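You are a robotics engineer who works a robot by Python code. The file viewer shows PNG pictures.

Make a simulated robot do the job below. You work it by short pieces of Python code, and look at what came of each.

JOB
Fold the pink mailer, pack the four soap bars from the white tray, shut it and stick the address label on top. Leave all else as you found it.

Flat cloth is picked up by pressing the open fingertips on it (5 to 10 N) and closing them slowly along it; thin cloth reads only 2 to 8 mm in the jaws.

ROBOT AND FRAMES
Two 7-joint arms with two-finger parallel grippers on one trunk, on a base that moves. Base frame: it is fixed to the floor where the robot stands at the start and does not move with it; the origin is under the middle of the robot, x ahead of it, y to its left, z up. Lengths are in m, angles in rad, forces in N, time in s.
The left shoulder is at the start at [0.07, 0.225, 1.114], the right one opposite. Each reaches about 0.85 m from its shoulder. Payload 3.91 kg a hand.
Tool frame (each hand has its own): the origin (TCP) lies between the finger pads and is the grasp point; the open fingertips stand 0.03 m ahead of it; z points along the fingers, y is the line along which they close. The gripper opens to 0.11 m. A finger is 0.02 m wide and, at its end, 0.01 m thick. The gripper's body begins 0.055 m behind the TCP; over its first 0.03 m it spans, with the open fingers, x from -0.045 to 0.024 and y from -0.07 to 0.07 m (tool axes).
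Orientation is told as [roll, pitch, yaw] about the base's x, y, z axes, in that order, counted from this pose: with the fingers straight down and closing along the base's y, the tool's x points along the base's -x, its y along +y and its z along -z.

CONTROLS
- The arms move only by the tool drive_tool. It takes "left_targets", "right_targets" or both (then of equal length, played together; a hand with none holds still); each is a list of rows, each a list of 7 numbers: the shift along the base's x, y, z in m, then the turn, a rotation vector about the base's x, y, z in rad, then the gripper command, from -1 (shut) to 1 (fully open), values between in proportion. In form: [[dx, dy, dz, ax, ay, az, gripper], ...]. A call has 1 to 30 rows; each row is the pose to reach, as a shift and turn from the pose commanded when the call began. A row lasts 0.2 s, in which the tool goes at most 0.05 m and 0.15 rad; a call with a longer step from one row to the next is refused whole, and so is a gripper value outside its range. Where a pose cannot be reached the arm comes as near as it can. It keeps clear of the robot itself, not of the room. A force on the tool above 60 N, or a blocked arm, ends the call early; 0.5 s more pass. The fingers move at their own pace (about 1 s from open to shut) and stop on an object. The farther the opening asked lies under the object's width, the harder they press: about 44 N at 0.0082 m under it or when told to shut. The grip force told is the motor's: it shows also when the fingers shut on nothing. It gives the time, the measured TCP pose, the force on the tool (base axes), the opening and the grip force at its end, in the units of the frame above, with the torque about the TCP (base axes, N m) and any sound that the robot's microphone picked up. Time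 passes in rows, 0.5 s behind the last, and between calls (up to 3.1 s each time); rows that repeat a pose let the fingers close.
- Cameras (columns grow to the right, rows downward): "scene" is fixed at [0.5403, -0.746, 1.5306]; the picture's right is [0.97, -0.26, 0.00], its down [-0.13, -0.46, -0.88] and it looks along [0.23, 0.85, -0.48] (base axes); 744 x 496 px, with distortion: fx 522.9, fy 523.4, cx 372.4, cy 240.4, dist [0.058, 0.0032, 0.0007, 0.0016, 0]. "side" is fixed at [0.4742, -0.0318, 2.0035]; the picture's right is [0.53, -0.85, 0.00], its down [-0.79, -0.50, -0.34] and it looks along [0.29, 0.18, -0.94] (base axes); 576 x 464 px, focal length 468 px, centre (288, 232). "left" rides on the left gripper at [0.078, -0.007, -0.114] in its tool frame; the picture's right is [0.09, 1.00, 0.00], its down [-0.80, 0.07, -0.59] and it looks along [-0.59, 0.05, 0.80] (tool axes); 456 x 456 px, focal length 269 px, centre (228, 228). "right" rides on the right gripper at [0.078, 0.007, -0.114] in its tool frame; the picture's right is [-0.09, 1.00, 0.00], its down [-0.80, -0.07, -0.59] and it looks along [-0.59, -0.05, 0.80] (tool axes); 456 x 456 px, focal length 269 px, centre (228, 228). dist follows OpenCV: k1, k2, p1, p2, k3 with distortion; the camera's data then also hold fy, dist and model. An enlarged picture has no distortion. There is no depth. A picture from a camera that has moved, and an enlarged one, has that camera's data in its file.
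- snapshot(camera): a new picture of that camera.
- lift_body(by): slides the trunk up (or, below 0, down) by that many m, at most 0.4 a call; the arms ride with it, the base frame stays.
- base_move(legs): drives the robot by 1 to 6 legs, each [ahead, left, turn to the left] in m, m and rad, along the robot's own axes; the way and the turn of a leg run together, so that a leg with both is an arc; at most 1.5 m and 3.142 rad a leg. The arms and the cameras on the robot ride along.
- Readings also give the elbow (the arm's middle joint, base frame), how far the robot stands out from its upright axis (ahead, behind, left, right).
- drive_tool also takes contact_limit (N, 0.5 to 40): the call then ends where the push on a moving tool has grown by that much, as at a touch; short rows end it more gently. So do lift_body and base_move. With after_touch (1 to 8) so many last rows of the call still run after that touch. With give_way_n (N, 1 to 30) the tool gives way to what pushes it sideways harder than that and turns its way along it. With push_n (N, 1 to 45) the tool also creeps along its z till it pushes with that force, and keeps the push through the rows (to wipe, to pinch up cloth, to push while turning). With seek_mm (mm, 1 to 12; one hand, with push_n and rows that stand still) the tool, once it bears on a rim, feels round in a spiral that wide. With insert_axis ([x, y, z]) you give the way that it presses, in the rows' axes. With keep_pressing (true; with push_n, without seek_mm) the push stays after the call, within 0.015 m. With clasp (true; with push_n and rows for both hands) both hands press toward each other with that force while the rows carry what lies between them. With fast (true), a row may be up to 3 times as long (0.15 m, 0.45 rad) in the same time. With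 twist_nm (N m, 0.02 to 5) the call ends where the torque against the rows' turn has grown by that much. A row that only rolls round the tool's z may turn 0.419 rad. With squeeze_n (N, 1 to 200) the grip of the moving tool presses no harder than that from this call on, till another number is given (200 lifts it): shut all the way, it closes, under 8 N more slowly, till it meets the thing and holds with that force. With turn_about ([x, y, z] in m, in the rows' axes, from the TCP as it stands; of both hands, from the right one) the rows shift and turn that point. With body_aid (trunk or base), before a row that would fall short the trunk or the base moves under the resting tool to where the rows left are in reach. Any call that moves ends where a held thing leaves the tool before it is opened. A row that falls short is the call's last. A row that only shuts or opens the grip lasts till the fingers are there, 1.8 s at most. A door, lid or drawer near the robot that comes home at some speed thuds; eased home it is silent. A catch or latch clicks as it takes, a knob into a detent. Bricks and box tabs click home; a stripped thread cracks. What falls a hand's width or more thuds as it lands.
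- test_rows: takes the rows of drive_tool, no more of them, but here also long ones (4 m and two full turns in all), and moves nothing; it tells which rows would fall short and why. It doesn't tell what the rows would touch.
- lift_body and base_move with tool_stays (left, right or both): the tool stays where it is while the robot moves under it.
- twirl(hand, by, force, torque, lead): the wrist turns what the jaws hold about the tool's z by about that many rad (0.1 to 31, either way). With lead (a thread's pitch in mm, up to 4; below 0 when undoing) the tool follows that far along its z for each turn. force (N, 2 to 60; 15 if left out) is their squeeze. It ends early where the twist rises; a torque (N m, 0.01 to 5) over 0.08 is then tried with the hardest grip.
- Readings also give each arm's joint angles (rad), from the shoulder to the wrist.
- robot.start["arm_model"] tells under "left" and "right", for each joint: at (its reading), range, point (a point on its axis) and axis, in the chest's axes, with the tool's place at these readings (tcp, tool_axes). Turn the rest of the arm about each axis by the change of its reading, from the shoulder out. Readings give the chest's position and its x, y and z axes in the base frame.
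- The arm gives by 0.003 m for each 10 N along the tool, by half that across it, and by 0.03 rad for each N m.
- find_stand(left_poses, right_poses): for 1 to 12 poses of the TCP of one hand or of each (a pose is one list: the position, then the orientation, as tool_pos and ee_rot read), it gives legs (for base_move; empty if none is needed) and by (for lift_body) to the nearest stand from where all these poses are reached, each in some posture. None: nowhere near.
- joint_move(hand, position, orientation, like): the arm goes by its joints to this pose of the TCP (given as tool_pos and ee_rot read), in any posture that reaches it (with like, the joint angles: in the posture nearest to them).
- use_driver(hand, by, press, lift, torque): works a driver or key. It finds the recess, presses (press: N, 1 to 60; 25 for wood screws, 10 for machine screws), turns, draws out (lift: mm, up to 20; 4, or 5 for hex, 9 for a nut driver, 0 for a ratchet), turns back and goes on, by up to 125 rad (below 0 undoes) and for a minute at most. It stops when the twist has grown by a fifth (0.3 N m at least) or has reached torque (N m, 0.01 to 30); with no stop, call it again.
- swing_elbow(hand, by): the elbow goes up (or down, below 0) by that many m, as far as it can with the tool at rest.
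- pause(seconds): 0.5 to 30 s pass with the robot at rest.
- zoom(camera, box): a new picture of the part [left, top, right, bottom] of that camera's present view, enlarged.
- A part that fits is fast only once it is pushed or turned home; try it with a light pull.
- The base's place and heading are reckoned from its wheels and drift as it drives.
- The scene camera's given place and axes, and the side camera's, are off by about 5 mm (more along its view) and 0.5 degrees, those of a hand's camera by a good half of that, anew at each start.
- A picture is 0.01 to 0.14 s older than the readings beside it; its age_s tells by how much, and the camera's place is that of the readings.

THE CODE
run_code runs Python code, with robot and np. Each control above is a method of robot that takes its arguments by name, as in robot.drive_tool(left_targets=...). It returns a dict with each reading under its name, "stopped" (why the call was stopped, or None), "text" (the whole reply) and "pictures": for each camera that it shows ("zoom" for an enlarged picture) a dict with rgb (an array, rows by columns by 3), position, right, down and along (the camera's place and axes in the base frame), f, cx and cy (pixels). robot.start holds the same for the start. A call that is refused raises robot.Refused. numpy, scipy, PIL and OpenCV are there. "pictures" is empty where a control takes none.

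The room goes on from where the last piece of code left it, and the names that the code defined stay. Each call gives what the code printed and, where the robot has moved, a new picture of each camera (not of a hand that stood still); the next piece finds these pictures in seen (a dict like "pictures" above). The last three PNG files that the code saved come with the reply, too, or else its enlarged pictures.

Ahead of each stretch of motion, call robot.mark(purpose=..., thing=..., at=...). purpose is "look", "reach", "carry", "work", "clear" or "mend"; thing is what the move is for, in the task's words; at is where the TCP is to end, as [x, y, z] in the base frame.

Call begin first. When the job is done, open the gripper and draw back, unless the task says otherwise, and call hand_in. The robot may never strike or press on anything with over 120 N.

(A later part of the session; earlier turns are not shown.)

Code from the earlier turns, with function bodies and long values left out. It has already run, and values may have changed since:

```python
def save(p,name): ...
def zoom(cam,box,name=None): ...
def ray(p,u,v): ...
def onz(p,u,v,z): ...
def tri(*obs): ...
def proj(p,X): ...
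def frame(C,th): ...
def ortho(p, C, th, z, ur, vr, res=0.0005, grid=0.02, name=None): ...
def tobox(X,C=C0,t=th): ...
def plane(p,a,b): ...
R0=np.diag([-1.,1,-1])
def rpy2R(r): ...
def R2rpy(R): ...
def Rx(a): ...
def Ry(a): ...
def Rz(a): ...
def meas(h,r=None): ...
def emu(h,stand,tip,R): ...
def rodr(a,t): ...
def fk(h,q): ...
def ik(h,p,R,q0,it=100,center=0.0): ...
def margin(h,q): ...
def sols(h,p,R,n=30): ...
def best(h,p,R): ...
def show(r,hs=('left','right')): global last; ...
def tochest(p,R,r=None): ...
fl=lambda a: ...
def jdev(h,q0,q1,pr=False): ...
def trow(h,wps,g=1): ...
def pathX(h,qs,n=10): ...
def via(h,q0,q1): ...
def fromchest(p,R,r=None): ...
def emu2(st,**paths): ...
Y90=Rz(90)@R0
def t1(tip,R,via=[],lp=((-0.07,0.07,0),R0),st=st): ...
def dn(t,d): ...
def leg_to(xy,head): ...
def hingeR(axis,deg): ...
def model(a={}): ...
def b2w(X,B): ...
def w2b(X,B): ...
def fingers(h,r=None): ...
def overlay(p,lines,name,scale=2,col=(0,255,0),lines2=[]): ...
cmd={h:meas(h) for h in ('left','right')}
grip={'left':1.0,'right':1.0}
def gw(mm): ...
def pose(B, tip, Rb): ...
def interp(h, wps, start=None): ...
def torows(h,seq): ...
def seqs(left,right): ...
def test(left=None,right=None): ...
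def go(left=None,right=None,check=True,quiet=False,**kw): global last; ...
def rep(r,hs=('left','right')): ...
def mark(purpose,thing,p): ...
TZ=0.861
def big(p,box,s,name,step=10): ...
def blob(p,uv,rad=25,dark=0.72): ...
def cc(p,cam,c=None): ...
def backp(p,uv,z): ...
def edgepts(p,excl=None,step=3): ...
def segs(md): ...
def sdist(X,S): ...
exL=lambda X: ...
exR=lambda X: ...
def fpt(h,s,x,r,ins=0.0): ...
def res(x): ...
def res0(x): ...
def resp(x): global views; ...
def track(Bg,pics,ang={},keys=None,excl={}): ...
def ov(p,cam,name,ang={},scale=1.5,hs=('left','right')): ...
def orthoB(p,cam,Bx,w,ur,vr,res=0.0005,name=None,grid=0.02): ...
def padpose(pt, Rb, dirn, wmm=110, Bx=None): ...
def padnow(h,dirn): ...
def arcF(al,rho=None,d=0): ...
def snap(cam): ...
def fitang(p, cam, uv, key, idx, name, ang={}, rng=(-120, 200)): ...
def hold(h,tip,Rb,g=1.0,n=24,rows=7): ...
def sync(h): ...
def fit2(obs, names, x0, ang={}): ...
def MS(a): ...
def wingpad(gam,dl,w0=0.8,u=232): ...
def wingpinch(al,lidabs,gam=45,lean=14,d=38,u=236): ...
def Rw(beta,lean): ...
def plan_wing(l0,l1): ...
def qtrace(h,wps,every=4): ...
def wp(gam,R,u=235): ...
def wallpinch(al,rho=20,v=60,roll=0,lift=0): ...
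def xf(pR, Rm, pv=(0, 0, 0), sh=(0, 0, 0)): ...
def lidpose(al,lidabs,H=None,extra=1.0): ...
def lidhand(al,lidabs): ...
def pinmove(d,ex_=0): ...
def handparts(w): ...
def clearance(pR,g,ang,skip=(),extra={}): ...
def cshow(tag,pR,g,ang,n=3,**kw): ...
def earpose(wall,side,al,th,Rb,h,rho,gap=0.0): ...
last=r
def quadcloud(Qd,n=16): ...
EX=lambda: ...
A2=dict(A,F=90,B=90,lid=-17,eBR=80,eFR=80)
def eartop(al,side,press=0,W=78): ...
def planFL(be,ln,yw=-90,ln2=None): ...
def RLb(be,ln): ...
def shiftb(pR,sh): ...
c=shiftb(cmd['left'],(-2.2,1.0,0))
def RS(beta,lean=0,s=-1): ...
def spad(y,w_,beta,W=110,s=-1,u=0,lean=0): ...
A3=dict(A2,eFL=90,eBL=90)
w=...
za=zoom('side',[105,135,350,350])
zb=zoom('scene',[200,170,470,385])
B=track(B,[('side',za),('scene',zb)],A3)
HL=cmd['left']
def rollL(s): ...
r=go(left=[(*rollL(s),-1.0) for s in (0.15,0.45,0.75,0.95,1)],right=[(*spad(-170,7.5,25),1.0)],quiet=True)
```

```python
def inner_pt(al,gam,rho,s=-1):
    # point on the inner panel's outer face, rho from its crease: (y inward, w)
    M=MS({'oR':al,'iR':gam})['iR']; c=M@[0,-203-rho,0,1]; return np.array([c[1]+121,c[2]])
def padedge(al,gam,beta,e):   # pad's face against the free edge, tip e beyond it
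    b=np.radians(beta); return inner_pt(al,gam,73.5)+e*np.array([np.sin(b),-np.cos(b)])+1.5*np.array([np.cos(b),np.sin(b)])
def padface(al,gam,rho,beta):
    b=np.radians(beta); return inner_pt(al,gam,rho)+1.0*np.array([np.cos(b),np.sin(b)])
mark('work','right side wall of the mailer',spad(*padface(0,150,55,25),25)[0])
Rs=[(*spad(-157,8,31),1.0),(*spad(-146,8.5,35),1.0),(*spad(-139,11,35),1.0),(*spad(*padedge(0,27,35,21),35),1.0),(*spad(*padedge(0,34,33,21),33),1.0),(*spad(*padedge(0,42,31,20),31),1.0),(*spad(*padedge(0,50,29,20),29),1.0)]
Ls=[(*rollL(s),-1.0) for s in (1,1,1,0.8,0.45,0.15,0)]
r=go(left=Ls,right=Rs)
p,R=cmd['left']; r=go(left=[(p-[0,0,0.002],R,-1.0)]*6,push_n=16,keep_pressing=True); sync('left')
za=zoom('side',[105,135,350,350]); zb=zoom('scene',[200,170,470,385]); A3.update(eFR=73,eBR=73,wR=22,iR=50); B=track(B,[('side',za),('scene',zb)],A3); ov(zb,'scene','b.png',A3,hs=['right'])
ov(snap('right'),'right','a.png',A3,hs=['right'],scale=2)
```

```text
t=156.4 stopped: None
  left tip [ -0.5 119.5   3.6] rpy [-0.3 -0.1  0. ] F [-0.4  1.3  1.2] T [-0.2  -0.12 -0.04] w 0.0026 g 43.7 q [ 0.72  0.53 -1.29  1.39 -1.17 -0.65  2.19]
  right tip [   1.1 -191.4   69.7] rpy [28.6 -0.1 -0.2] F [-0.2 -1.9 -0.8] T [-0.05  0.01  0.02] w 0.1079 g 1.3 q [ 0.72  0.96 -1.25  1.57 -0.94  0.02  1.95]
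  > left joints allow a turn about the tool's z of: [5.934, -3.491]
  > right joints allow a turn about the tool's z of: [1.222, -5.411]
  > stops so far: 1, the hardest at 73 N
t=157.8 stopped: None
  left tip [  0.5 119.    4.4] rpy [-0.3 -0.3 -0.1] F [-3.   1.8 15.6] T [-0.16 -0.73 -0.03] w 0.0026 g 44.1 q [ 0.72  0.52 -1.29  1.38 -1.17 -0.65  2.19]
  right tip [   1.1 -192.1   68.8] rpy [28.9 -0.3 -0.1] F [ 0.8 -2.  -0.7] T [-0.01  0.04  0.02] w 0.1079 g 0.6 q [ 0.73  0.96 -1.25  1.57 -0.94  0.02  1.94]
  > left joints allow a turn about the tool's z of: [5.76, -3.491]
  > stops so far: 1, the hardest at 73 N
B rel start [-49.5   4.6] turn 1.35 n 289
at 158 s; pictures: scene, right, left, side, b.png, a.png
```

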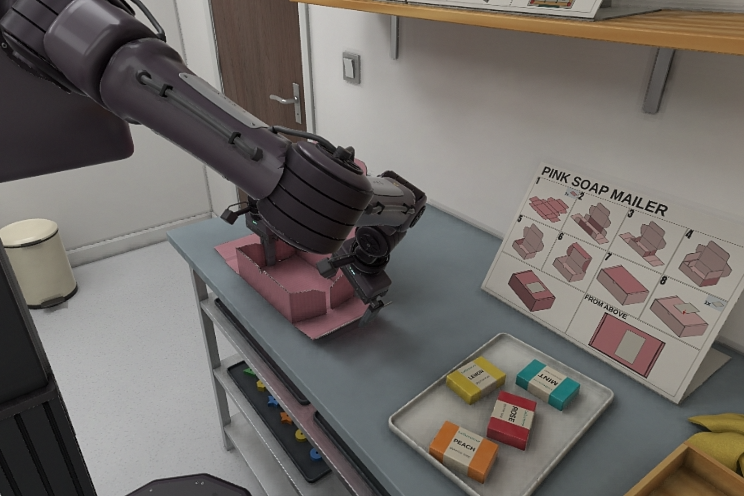

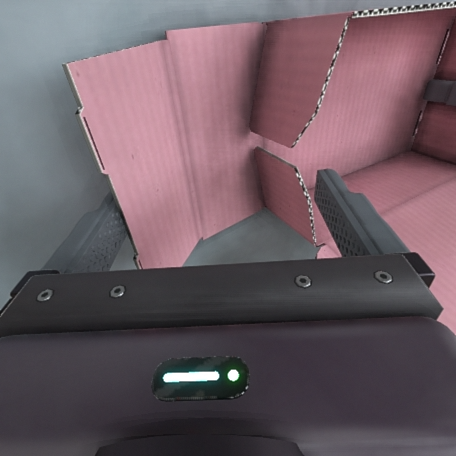

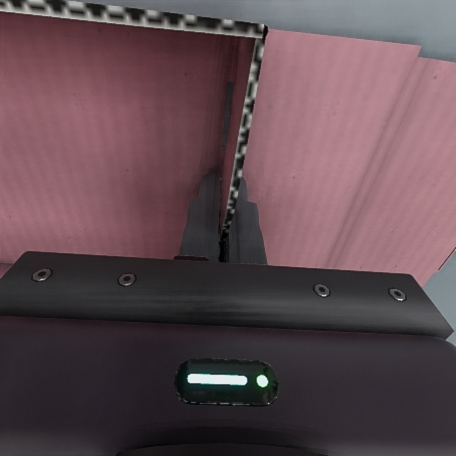

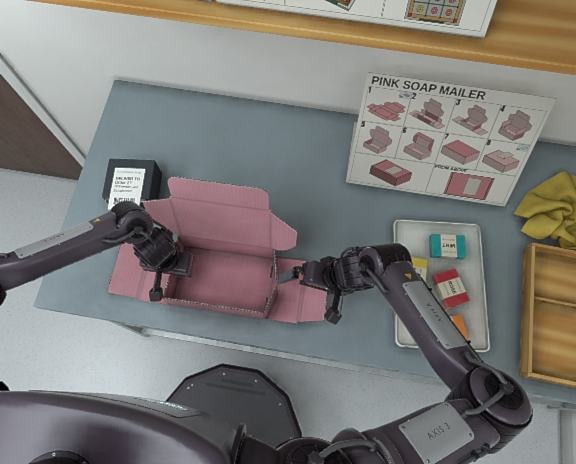

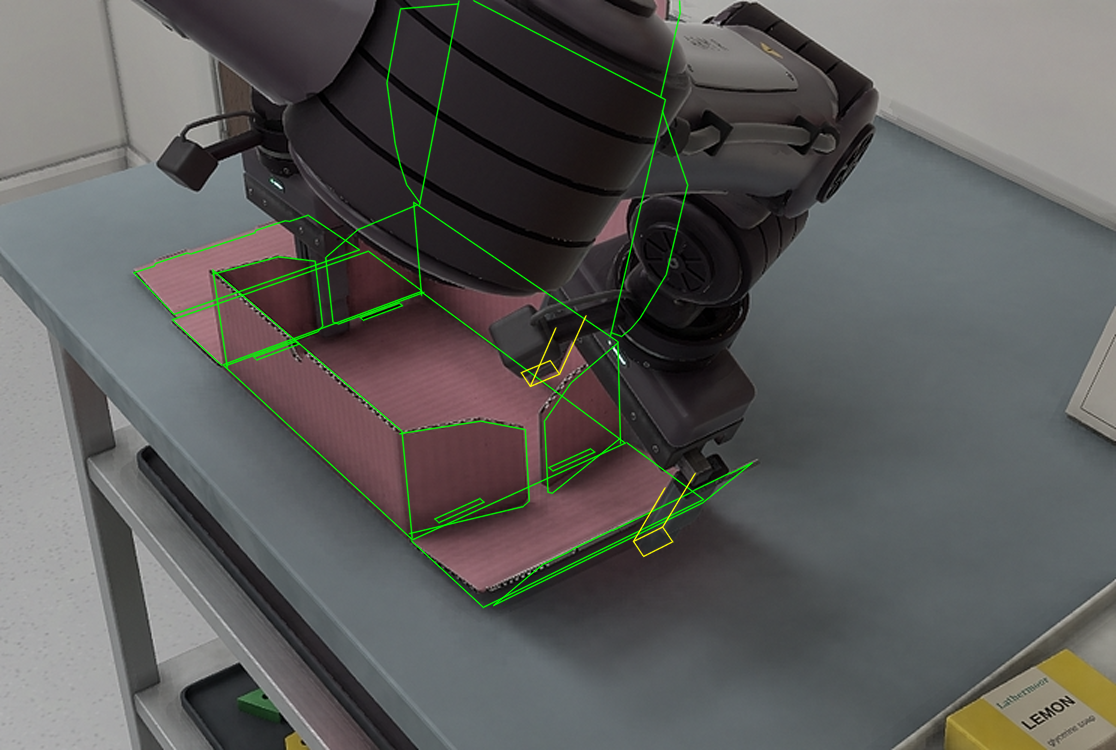

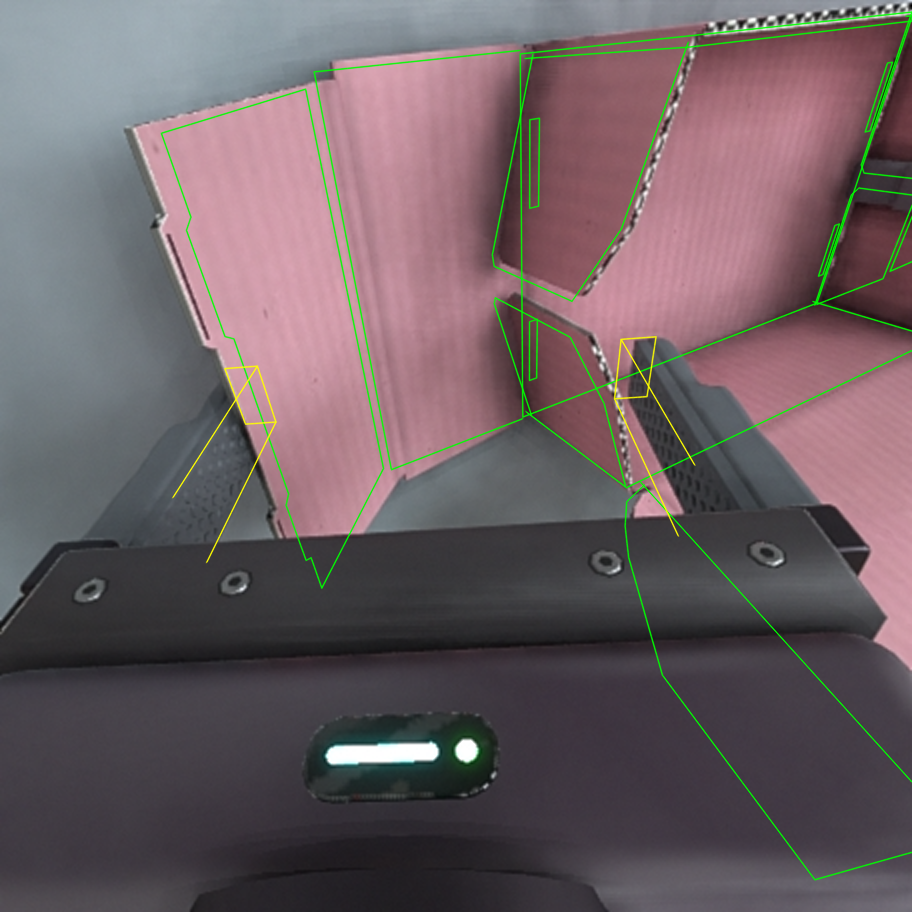

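```python
A3['eBR']=80
w=[(*spad(*padedge(0,58,27,20),27),1.0)]+[(*spad(*padface(0,g_,rho,25),25),1.0) for g_,rho in ((69,53),(82,53),(96,53),(110,54),(123,55),(135,55),(144,55),(151,55),(151,55))]
for g_,x_ in zip((58,69,82,96,110,123,135,144,151),w): cshow(g_,x_[:2],1.0,dict(A3,iR=g_),n=2,skip=('iR',))
r=go(right=w)
ov(snap('right'),'right','a.png',dict(A3,iR=151),hs=['right'],scale=2)
w=[(*spad(*padface(0,g_,rho,be),be),1.0,0.03) for g_,rho,be in ((138,55,25),(118,53,27),(98,48,31),(80,40,36),(64,30,41),(50,22,45))]
r=go(right=w)
ov(snap('right'),'right','b.png',dict(A3,iR=60),hs=['right'],scale=2); ov(zoom('scene',[260,250,420,370]),'scene','c.png',dict(A3,iR=60),hs=['right'])
```

```text
58 [(33, 'body', 'wR'), (33, 'tip+', 'eBR')]
69 [(32, 'body', 'wR'), (35, 'tip+', 'eBR')]
82 [(31, 'body', 'wR'), (41, 'tip+', 'eBR')]
96 [(30, 'body', 'wR'), (47, 'flange', 'wR')]
110 [(27, 'body', 'wR'), (42, 'tip-', 'eFR')]
123 [(26, 'body', 'wR'), (29, 'tip-', 'eFR')]
135 [(20, 'tip-', 'eFR'), (26, 'body', 'wR')]
144 [(14, 'tip-', 'eFR'), (22, 'tip-', 'eBR')]
151 [(9, 'tip-', 'eFR'), (18, 'tip-', 'eBR')]
t=159.9 stopped: None
  left tip [  1.2 114.8   4.2] rpy [-0.1 -0.5 -0.3] F [-1.5  1.5 15.2] T [0.16 0.7  0.  ] w 0.0026 g 43.9 q [ 0.72  0.52 -1.29  1.38 -1.18 -0.65  2.19]
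  right tip [  -0.5 -100.6   59.4] rpy [24.4  0.   0.2] F [-0.1 -1.5  0.8] T [-0.11  0.   -0.01] w 0.1078 g 0.1 q [ 0.77  0.73 -1.31  1.57 -0.97 -0.21  2.11]
  > right joints allow a turn about the tool's z of: [1.047, -5.585]
  > stops so far: 1, the hardest at 73 N
t=161.7 stopped: None
  left tip [  1.2 114.9   3.9] rpy [-0.1 -0.5 -0.3] F [-0.8  0.6 15.4] T [ 0.16  0.59 -0.03] w 0.0026 g 43.4 q [ 0.72  0.52 -1.29  1.38 -1.18 -0.65  2.19]
  right tip [   0.2 -177.2   61.4] rpy [44.7 -0.3 -0.1] F [ 0.4  0.2 -0.7] T [0.01 0.01 0.01] w 0.108 g 0.0 q [ 0.64  0.93 -1.22  1.41 -0.84  0.34  1.8 ]
  > right joints allow a turn about the tool's z of: [1.396, -5.411]
  > stops so far: 1, the hardest at 73 N
at 162 s; pictures: scene, right, side, a.png, b.png, c.png
```

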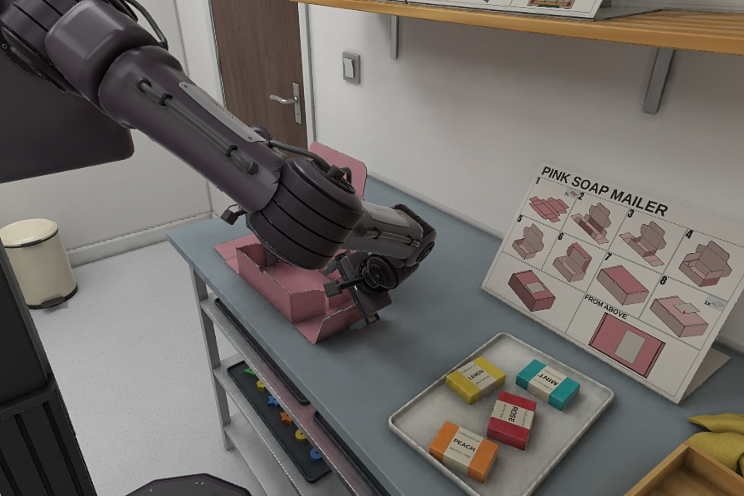

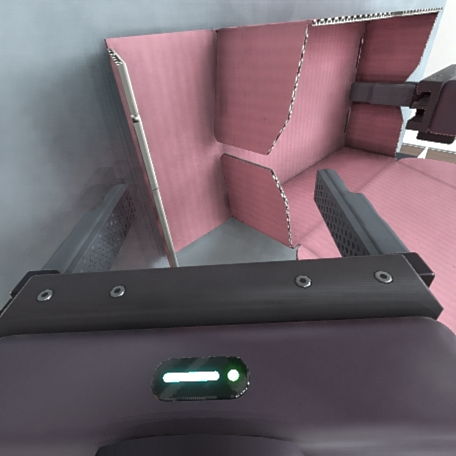

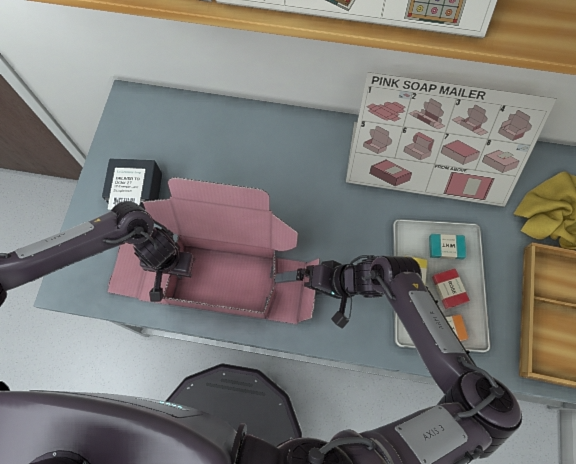

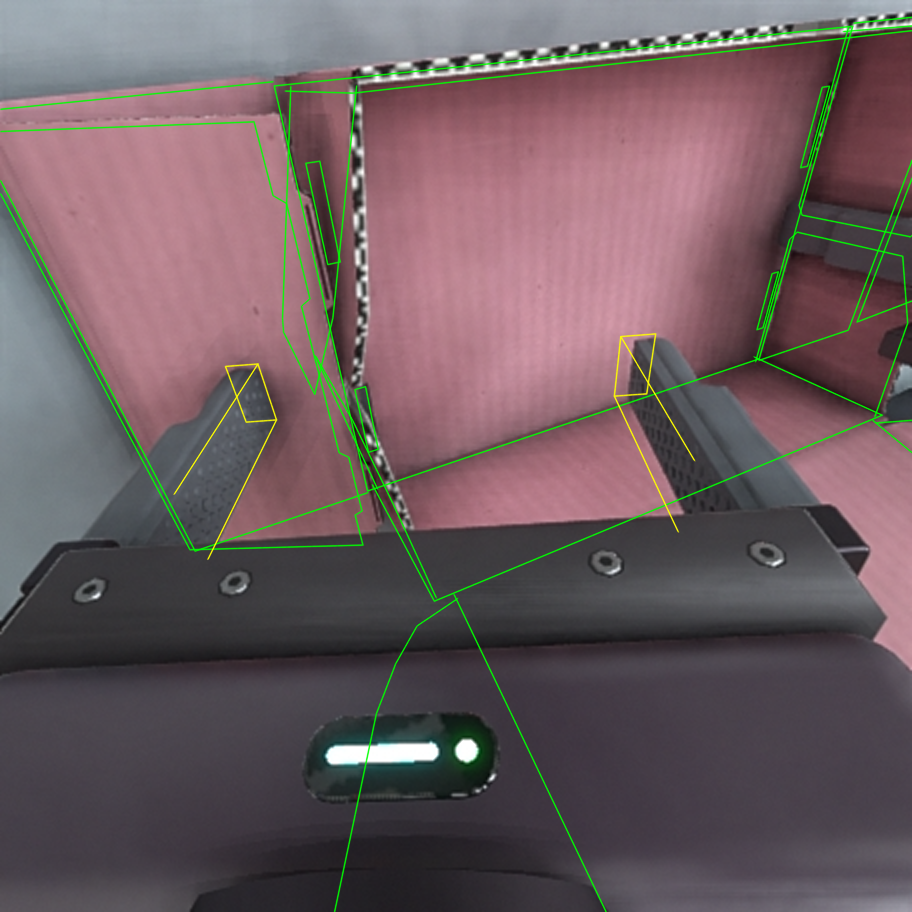

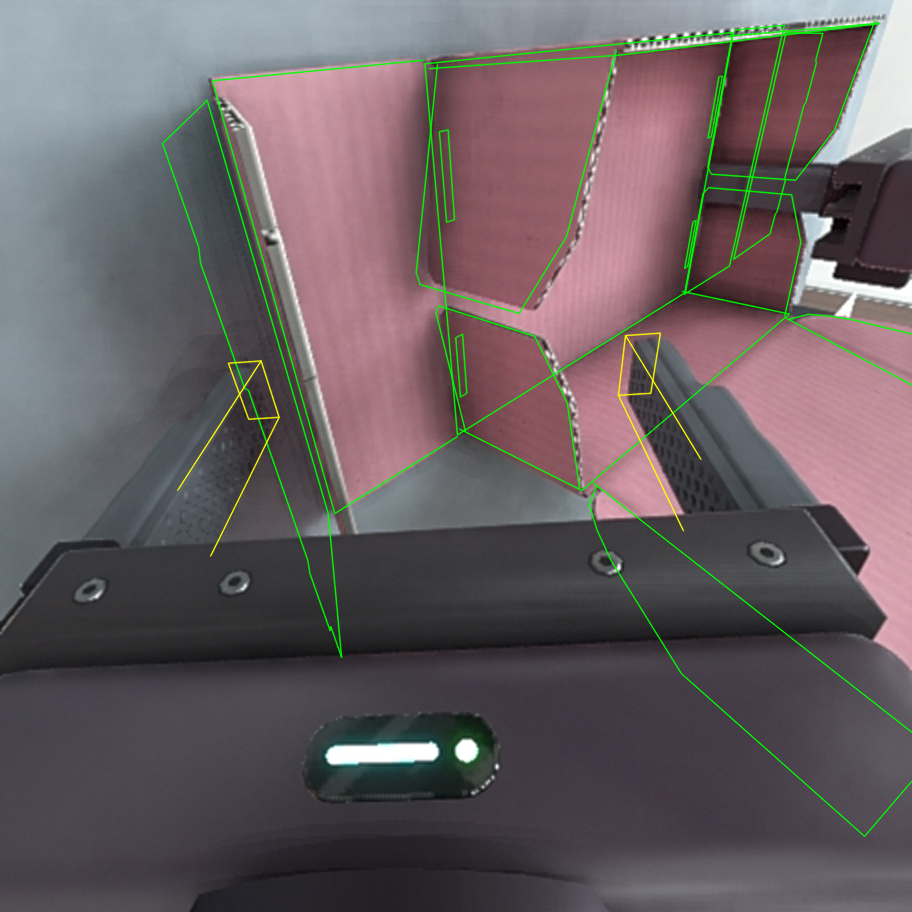

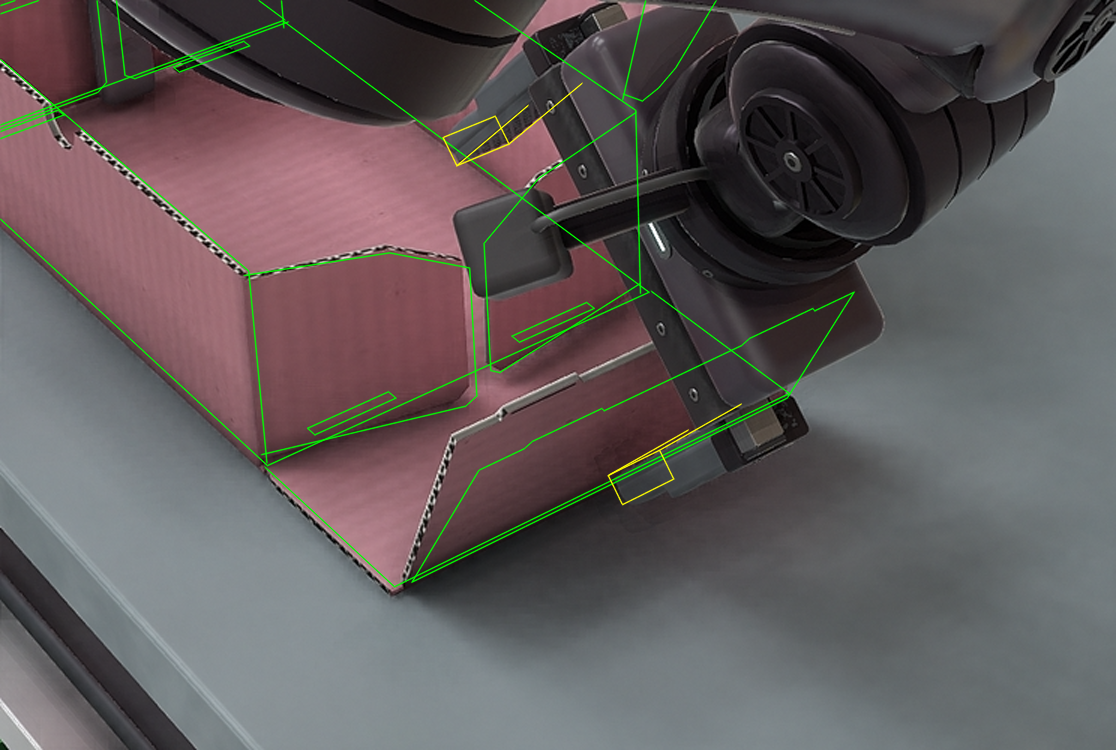

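```python
def sideline(al,gam):
    Ms=MS({'oR':al,'iR':gam}); P=[(Ms['oR']@[0,-121-r_,0,1]) for r_ in np.linspace(5,76,72)]+[(Ms['iR']@[0,-203-r_,0,1]) for r_ in np.linspace(0,73.5,74)]
    P=np.array(P); return np.c_[P[:,1]+121,P[:,2]]
def touch(O,al,gam,beta,pen=1.0):
    b=np.radians(beta); n=np.array([np.cos(b),np.sin(b)]); t=np.array([-np.sin(b),np.cos(b)]); P=sideline(al,gam)-O
    k=(P@t>-0.5)&(P@t<60); return O+n*((P[k]@n).min()+pen)
def outer_pt(al,rho):
    c=MS({'oR':al})['oR']@[0,-121-rho,0,1]; return np.array([c[1]+121,c[2]])
def raise_path(g0):
    out=[]
    for al,be,O in [(0,44,inner_pt(0,g0,7)),(7,44,inner_pt(7,g0,1)),(16,44,outer_pt(16,76)),(26,44,outer_pt(26,70)),(37,43,outer_pt(37,65)),(48,42,outer_pt(48,63)),(59,41,outer_pt(59,62)),(69,40,outer_pt(69,62)),(78,39,outer_pt(78,62)),(84,38,outer_pt(84,62)),(88,38,outer_pt(88,62))]:
        out.append((al,be,touch(O,al,g0,be)))
    return out
rp=raise_path(75); w=[(*spad(*O,be),1.0) for al,be,O in rp]
for (al,be,O),x_ in zip(rp,w): cshow((al,O.round(1)),x_[:2],1.0,dict(A3,oR=al,iR=75,eFR=max(78,al),eBR=max(78,al)),n=3)
mark('work','right side wall of the mailer',w[-1][0]); r=go(right=w)
A4=dict(A3,oR=88,iR=75,eFR=88,eBR=88)
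ov(snap('right'),'right','b.png',A4,hs=['right'],scale=2); ov(zoom('scene',[250,230,410,350]),'scene','c.png',A4,hs=['right'])
za=zoom('side',[105,135,350,350]); ov(za,'side','a.png',A4,hs=['right'],scale=2)
```

```text
(0, array([-83.3,  12.2])) [(0, 'tip-', 'iR'), (5, 'tip-', 'table'), (10, 'fing-', 'iR')]
(7, array([-80.6,  16.4])) [(0, 'tip-', 'iR'), (6, 'tip-', 'oR'), (9, 'tip-', 'table')]
(16, array([-72.8,  21.7])) [(-1, 'tip-', 'oR'), (0, 'tip-', 'iR'), (10, 'fing-', 'iR')]
(26, array([-64.3,  30.1])) [(-1, 'tip-', 'oR'), (1, 'tip-', 'iR'), (8, 'fing-', 'iR')]
(37, array([-53.5,  38.8])) [(-1, 'tip-', 'oR'), (2, 'tip-', 'iR'), (5, 'fing-', 'iR')]
(48, array([-42.5,  48. ])) [(-1, 'tip-', 'oR'), (3, 'tip-', 'iR'), (4, 'fing-', 'iR')]
(59, array([-32.5,  54.5])) [(-1, 'tip-', 'oR'), (6, 'tip-', 'iR'), (7, 'fing-', 'iR')]
(69, array([-22.9,  59.5])) [(0, 'tip-', 'oR'), (8, 'tip-', 'iR'), (9, 'fing-', 'oR')]
(78, array([-13.6,  62.5])) [(0, 'tip-', 'oR'), (2, 'tip-', 'eBR'), (2, 'tip-', 'eFR')]
(84, array([-7.2, 63.6])) [(0, 'tip-', 'oR'), (2, 'tip-', 'eBR'), (2, 'tip-', 'eFR')]
(88, array([-2.9, 64. ])) [(0, 'tip-', 'oR'), (3, 'tip-', 'eFR'), (3, 'tip-', 'eBR')]
t=164.7 stopped: None
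  left tip [  0.7 114.1   2.9] rpy [-0.1 -0.5 -0.3] F [-4.2  1.7 15.5] T [-0.04 -0.65 -0.05] w 0.0026 g 44.2 q [ 0.72  0.52 -1.29  1.37 -1.18 -0.65  2.19]
  right tip [ -0.4 -79.6  98.9] rpy [37.7 -0.1 -0.1] F [ 0.3  0.5 -0.1] T [ 0.02  0.   -0.02] w 0.1077 g 0.1 q [ 0.71  0.81 -1.22  1.63 -0.9  -0.    2.07]
  > right joints allow a turn about the tool's z of: [1.047, -5.585]
  > stops so far: 1, the hardest at 73 N
at 165 s; pictures: scene, right, side, b.png, c.png, a.png
```

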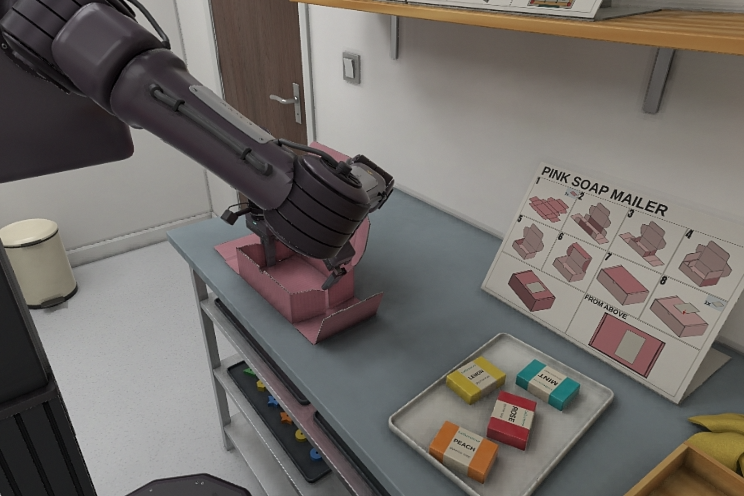

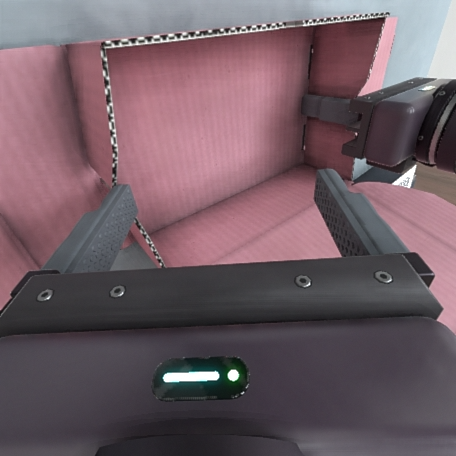

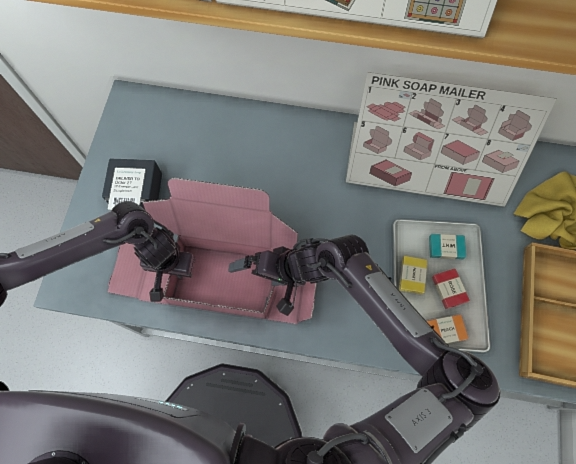

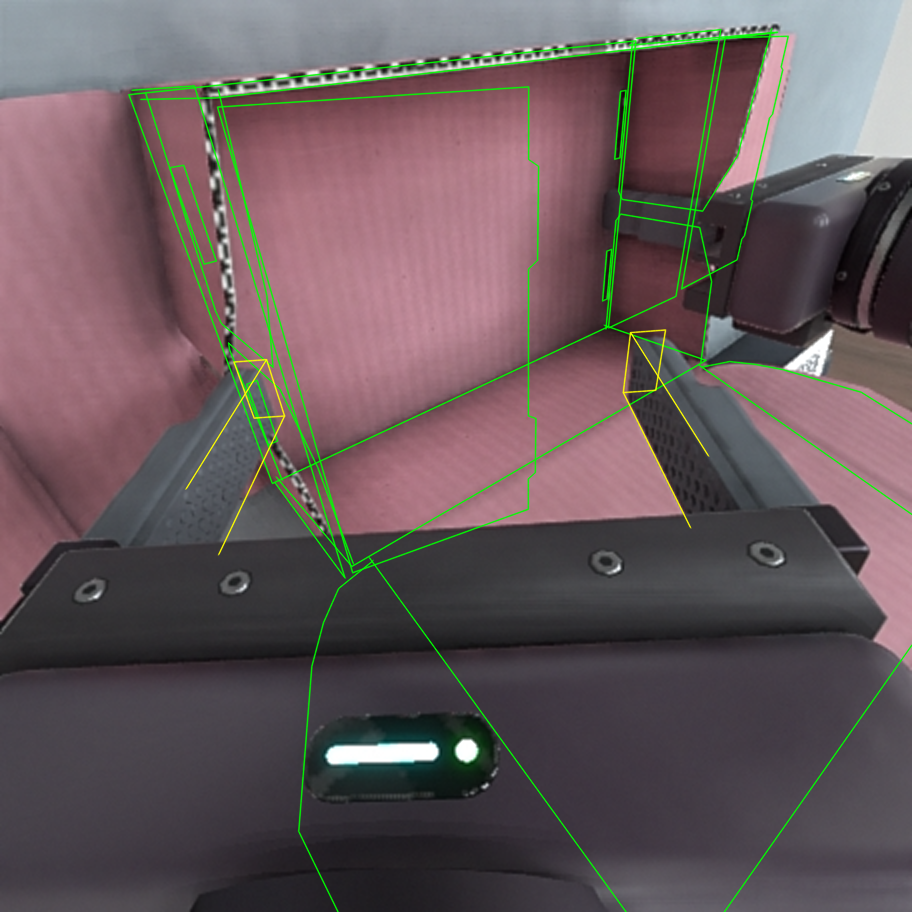

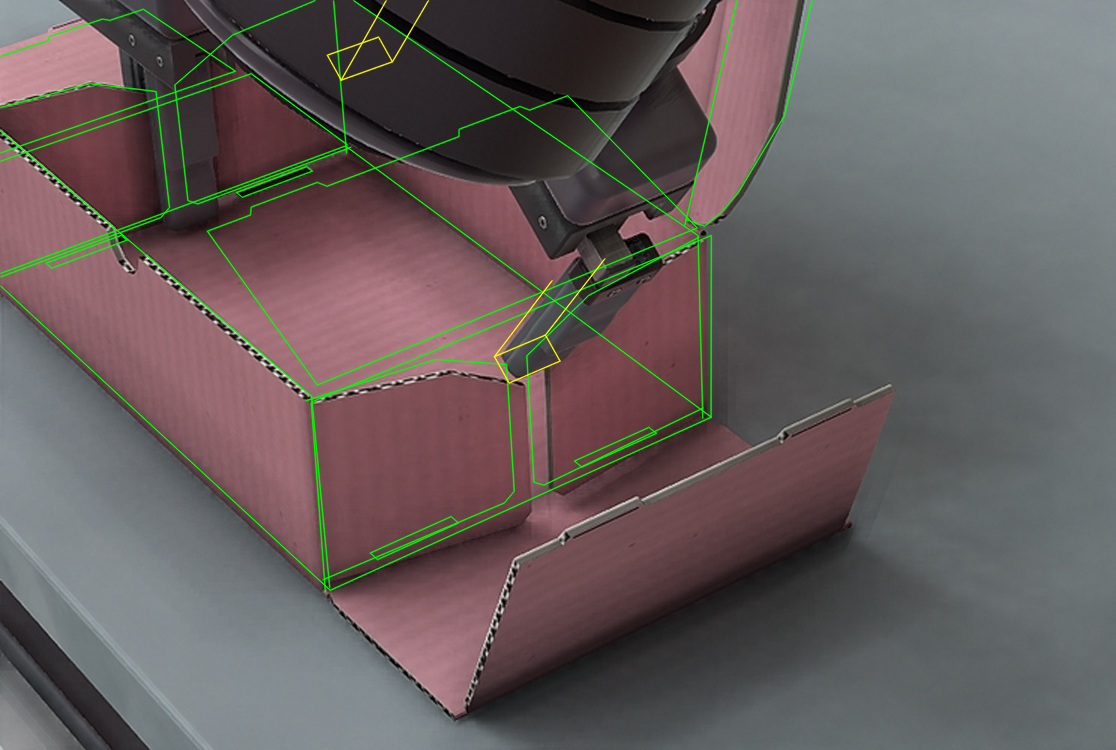

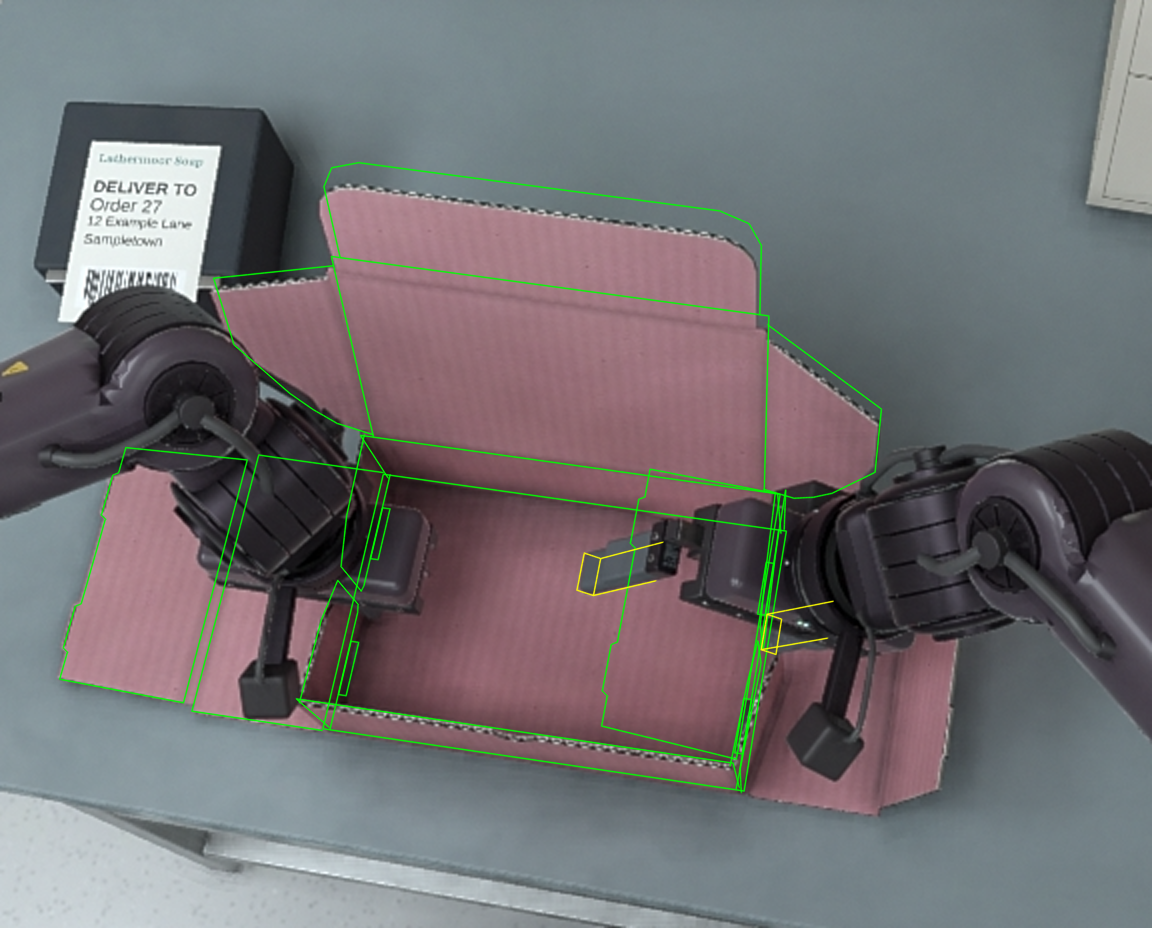

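```python
import inspect
rep(last); print(A3,A4,B)
sc=snap('scene'); sd=snap('side'); rt=snap('right')
zb=zoom('scene',[200,170,470,385],'zb.png'); za=zoom('side',[105,135,350,350],'za.png'); save(rt,'rt.png')
```

```text
t=164.7 stopped: None
  left tip [  0.7 114.1   2.9] rpy [-0.1 -0.5 -0.3] F [-4.2  1.7 15.5] T [-0.04 -0.65 -0.05] w 0.0026 g 44.2 q [ 0.72  0.52 -1.29  1.37 -1.18 -0.65  2.19]
  right tip [ -0.4 -79.6  98.9] rpy [37.7 -0.1 -0.1] F [ 0.3  0.5 -0.1] T [ 0.02  0.   -0.02] w 0.1077 g 0.1 q [ 0.71  0.81 -1.22  1.63 -0.9  -0.    2.07]
  > right joints allow a turn about the tool's z of: [1.047, -5.585]
  > stops so far: 1, the hardest at 73 N
{'F': 90, 'wR': 22, 'B': 90, 'lid': -17, 'eBR': 80, 'eFR': 73, 'eFL': 90, 'eBL': 90, 'iR': 50} {'F': 90, 'wR': 22, 'B': 90, 'lid': -17, 'eBR': 88, 'eFR': 88, 'eFL': 90, 'eBL': 90, 'iR': 75, 'oR': 88} [0.626  0.2547 0.4172]
at 165 s; pictures: zb.png, za.png, rt.png
```

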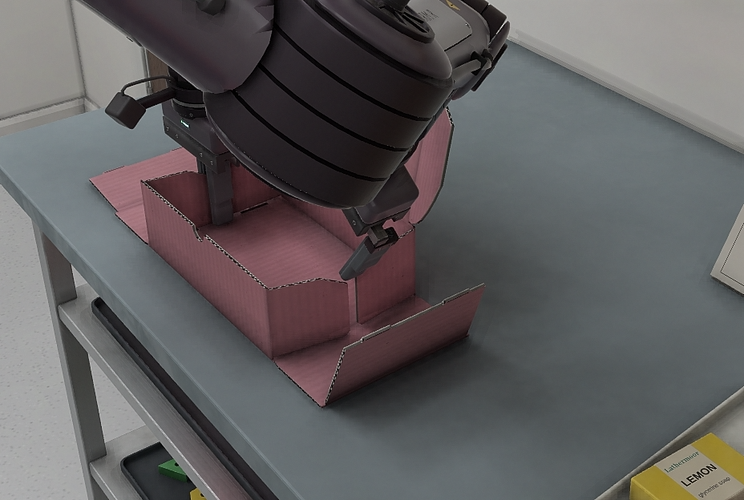

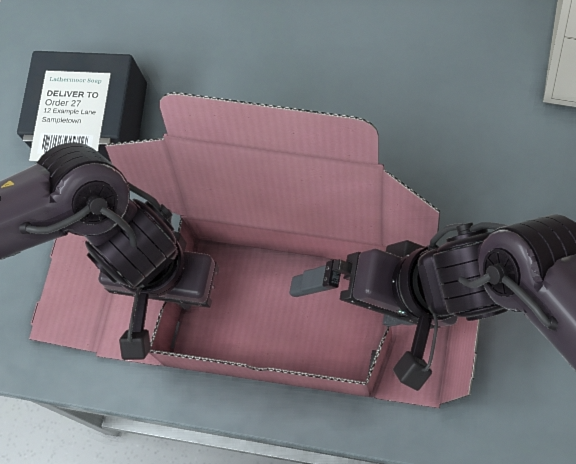

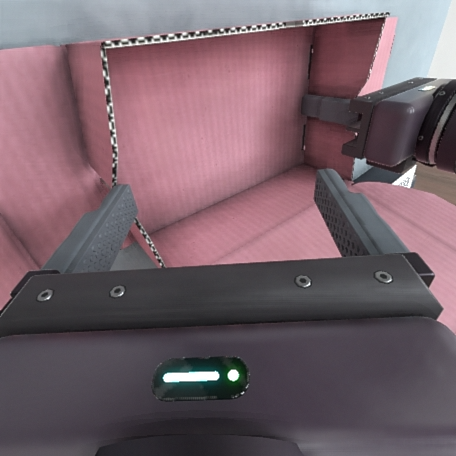

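```python
A3['iR']=70
ov(zb,'scene','o1.png',A3,scale=1.6); ov(za,'side','o2.png',A3,scale=1.8)
# corner points of the right inner panel in the scene zoom
for nm,px in (('rim front',(325,406)),('top front',(345,348)),('top back',(484,284)),('rim back',(468,334)),('base FR',(275,360))):
    c=cc(zb,'scene')
    print(nm,w2b(backp(c,np.array([px],float),TZ+0.002),B).round(1))
for g in (55,60,65,70,75,80):
    M=MS({'iR':g})['iR']; P=np.array([(M@[u,-276.5,1.5,1])[:3] for u in (-71,71)])
    print(g,proj(cc(zb,'scene'),b2w(P,B)).round(0).tolist())
```

```text
rim front [[ -76.2 -198.5    2. ]]
top front [[ -19.6 -144.1    2. ]]
top back [[ 138.9 -144.9    2. ]]
rim back [[  77.4 -196.4    2. ]]
base FR [[ -76.4 -119.9    2. ]]
55 [[359.0, 370.0], [498.0, 303.0]]
60 [[355.0, 363.0], [494.0, 297.0]]
65 [[350.0, 356.0], [490.0, 291.0]]
70 [[346.0, 350.0], [485.0, 285.0]]
75 [[341.0, 344.0], [480.0, 279.0]]
80 [[336.0, 338.0], [476.0, 275.0]]
at 165 s; pictures: o1.png, o2.png
```

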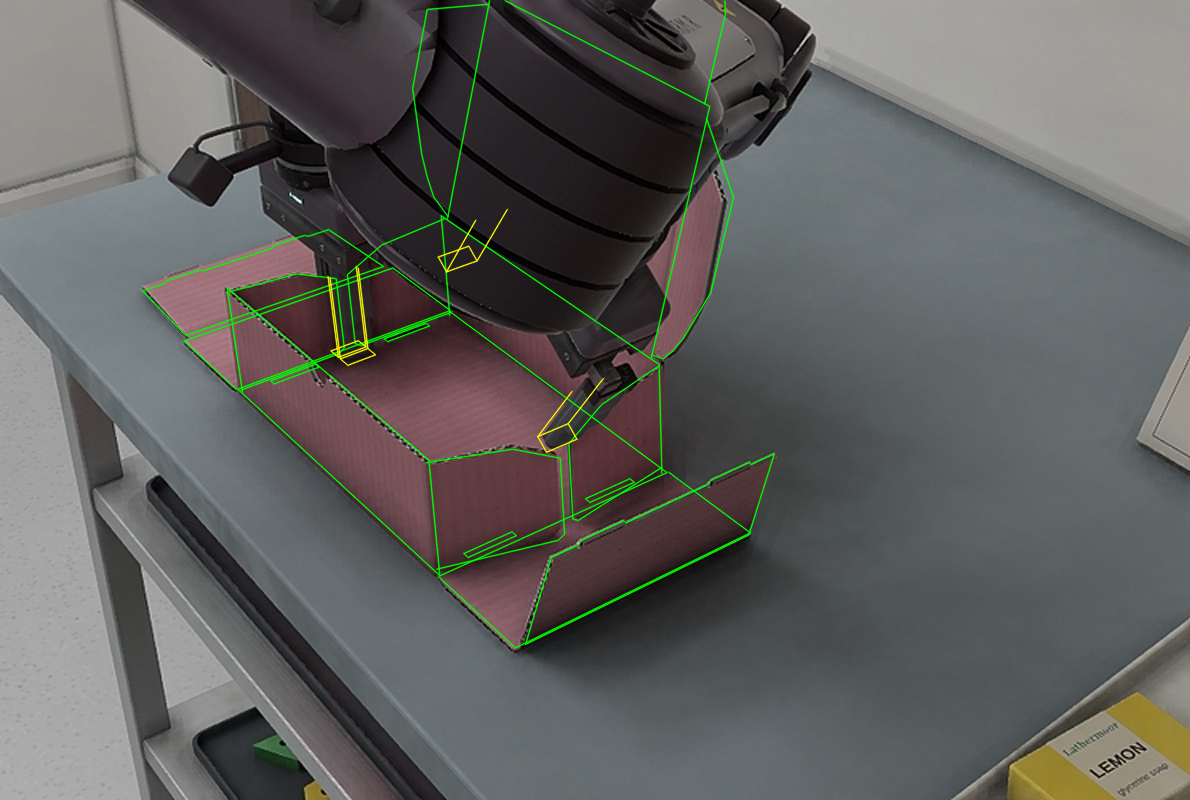

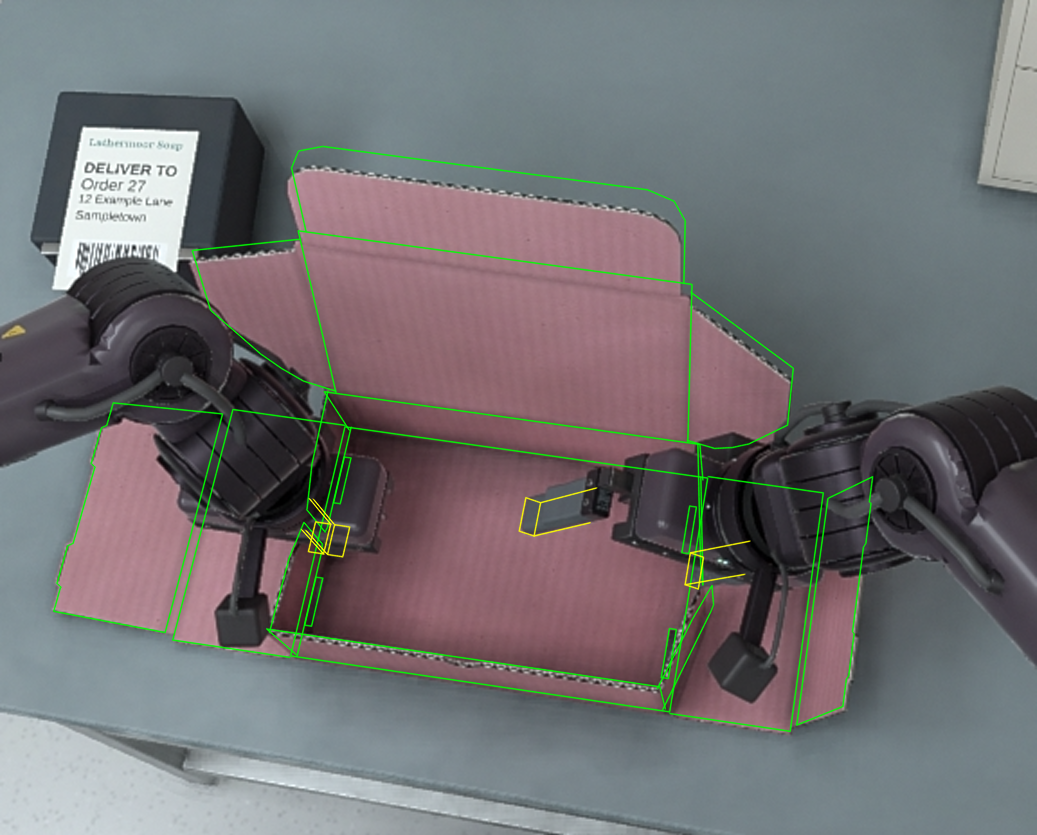

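```python
A3['iR']=71; A3['lid']=-14
sync('left'); HL=meas('left'); print(w2b(cmd['left'][0],B),w2b(HL[0],B), grip)
RP=[(-28,80,38),(-60,92,38),(-95,97,38),(-118,92,39),(-124,70,41),(-117,44,43),(-103,20,44),(-86,11,44),(-68,11,44)]
RL=[0,0,0,0,0.3,0.7,1,1,1]
for (y,w_,b),s in zip(RP,RL):
    pR=spad(y,w_,b)
    # clearance in the rolled box's frame
    pr=xf(xf(pR,np.eye(3),(0,0,0),(0,0,-1.5*s)),Rx(5*s),(0,121,0))
    print((y,w_,b,s),[(round(float(d)),a,c) for d,a,c in clearance(pr,1,A3) if c!='table'][:2],[(round(float(d)),a) for d,a,c in clearance(pR,1,A3) if c=='table'][:1])
Rw=[(*spad(*x),1.0,0.05) for x in RP]; Lw=[(*rollL(s),-1.0,0.05) for s in RL]
print(test(Lw,Rw)); print(len(interp('right',Rw)),len(interp('left',Lw)))
```

```text
[  1.0876 113.892   28.2449] [  0.4458 114.1542  32.9   ] {'left': -1.0, 'right': 1.0}
(-28, 80, 38, 0) [(20, 'tip-', 'eFR'), (25, 'tip-', 'eBR')] [(74, 'tip-')]
(-60, 92, 38, 0) [(31, 'fing-', 'iR'), (35, 'tip-', 'iR')] [(86, 'tip-')]
(-95, 97, 38, 0) [(15, 'tip-', 'iR'), (33, 'fing-', 'iR')] [(91, 'tip-')]
(-118, 92, 39, 0) [(20, 'tip-', 'iR'), (42, 'fing-', 'iR')] [(86, 'tip-')]
(-124, 70, 41, 0.3) [(23, 'tip-', 'iR'), (34, 'fing-', 'iR')] [(63, 'tip-')]
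(-117, 44, 43, 0.7) [(29, 'tip-', 'iR'), (39, 'fing-', 'iR')] [(37, 'tip-')]
(-103, 20, 44, 1) [(16, 'tip+', 'eFR'), (22, 'tip+', 'eBR')] [(13, 'tip-')]
(-86, 11, 44, 1) [(4, 'tip+', 'eFR'), (4, 'tip+', 'eBR')] [(4, 'tip-')]
(-68, 11, 44, 1) [(-8, 'body', 'iR'), (7, 'fing-', 'iR')] [(4, 'tip-')]
every row is in reach
9 9
at 165 s; pictures: scene, side
```

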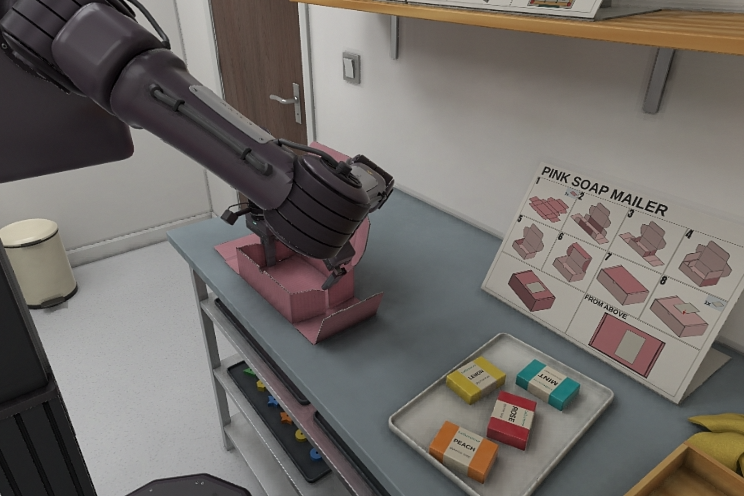

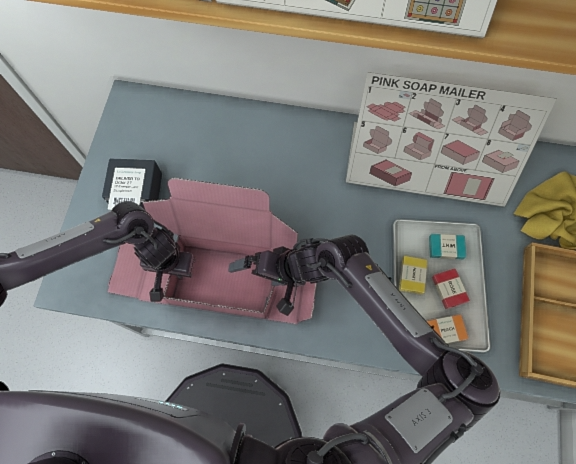

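```python
RP=[(-28,80,38),(-60,90,39),(-95,93,41),(-116,86,43),(-121,66,45),(-114,42,47),(-102,20,49),(-88,11,50),(-68,11,50)]
RL=[0,0,0,0,0.2,0.5,0.72,0.72,0.72]
for (y,w_,b),s in zip(RP,RL):
    pR=spad(y,w_,b)
    pr=xf(xf(pR,np.eye(3),(0,0,0),(0,0,-1.5*s)),Rx(5*s),(0,121,0))
    print((y,w_,b,s),[(round(float(d)),a,c) for d,a,c in clearance(pr,1,A3) if c!='table'][:3],[(round(float(d)),a) for d,a,c in clearance(pR,1,A3) if c=='table'][:2])
Rw=[(*spad(*x),1.0,0.05) for x in RP]; Lw=[(*rollL(s),-1.0,0.05) for s in RL]
print(test(Lw,Rw)); print(len(interp('right',Rw)),len(interp('left',Lw))); qtrace('right',Rw,2)
```

```text
(-28, 80, 38, 0) [(20, 'tip-', 'eFR'), (25, 'tip-', 'eBR'), (27, 'body', 'wR')] [(74, 'tip-'), (88, 'fing-')]
(-60, 90, 39, 0) [(29, 'fing-', 'iR'), (33, 'tip-', 'iR'), (35, 'body', 'wR')] [(84, 'tip-'), (98, 'fing-')]
(-95, 93, 41, 0) [(11, 'tip-', 'iR'), (28, 'fing-', 'iR'), (48, 'body', 'wR')] [(86, 'tip-'), (100, 'fing-')]
(-116, 86, 43, 0) [(15, 'tip-', 'iR'), (37, 'fing-', 'iR'), (59, 'body', 'wR')] [(79, 'tip-'), (92, 'fing-')]
(-121, 66, 45, 0.2) [(20, 'tip-', 'iR'), (32, 'fing-', 'iR'), (57, 'tip+', 'wR')] [(59, 'tip-'), (71, 'fing-')]
(-114, 42, 47, 0.5) [(25, 'tip-', 'iR'), (36, 'fing-', 'iR'), (45, 'tip-', 'oR')] [(35, 'tip-'), (46, 'fing-')]
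(-102, 20, 49, 0.72) [(21, 'tip-', 'iR'), (25, 'tip-', 'oR'), (29, 'tip+', 'eFR')] [(12, 'tip-'), (23, 'fing-')]
(-88, 11, 50, 0.72) [(15, 'tip-', 'iR'), (16, 'tip-', 'oR'), (16, 'tip+', 'eFR')] [(3, 'tip-'), (14, 'fing-')]
(-68, 11, 50, 0.72) [(2, 'body', 'iR'), (3, 'tip-', 'iR'), (3, 'tip-', 'oR')] [(3, 'tip-'), (14, 'fing-')]
every row is in reach
9 9
0 [ 0.72  0.88 -1.2   1.66 -0.93  0.05  2.07] 0.0 0.54
2 [ 0.71  1.04 -1.16  1.65 -0.94  0.24  1.97] 0.0 0.52
4 [ 0.67  1.04 -1.18  1.5  -0.91  0.38  1.84] 0.0 0.55
6 [ 0.64  0.92 -1.22  1.33 -0.85  0.45  1.75] 0.0 0.61
8 [ 0.62  0.86 -1.21  1.32 -0.82  0.42  1.77] 0.0 0.64
at 165 s; pictures: scene, side
```

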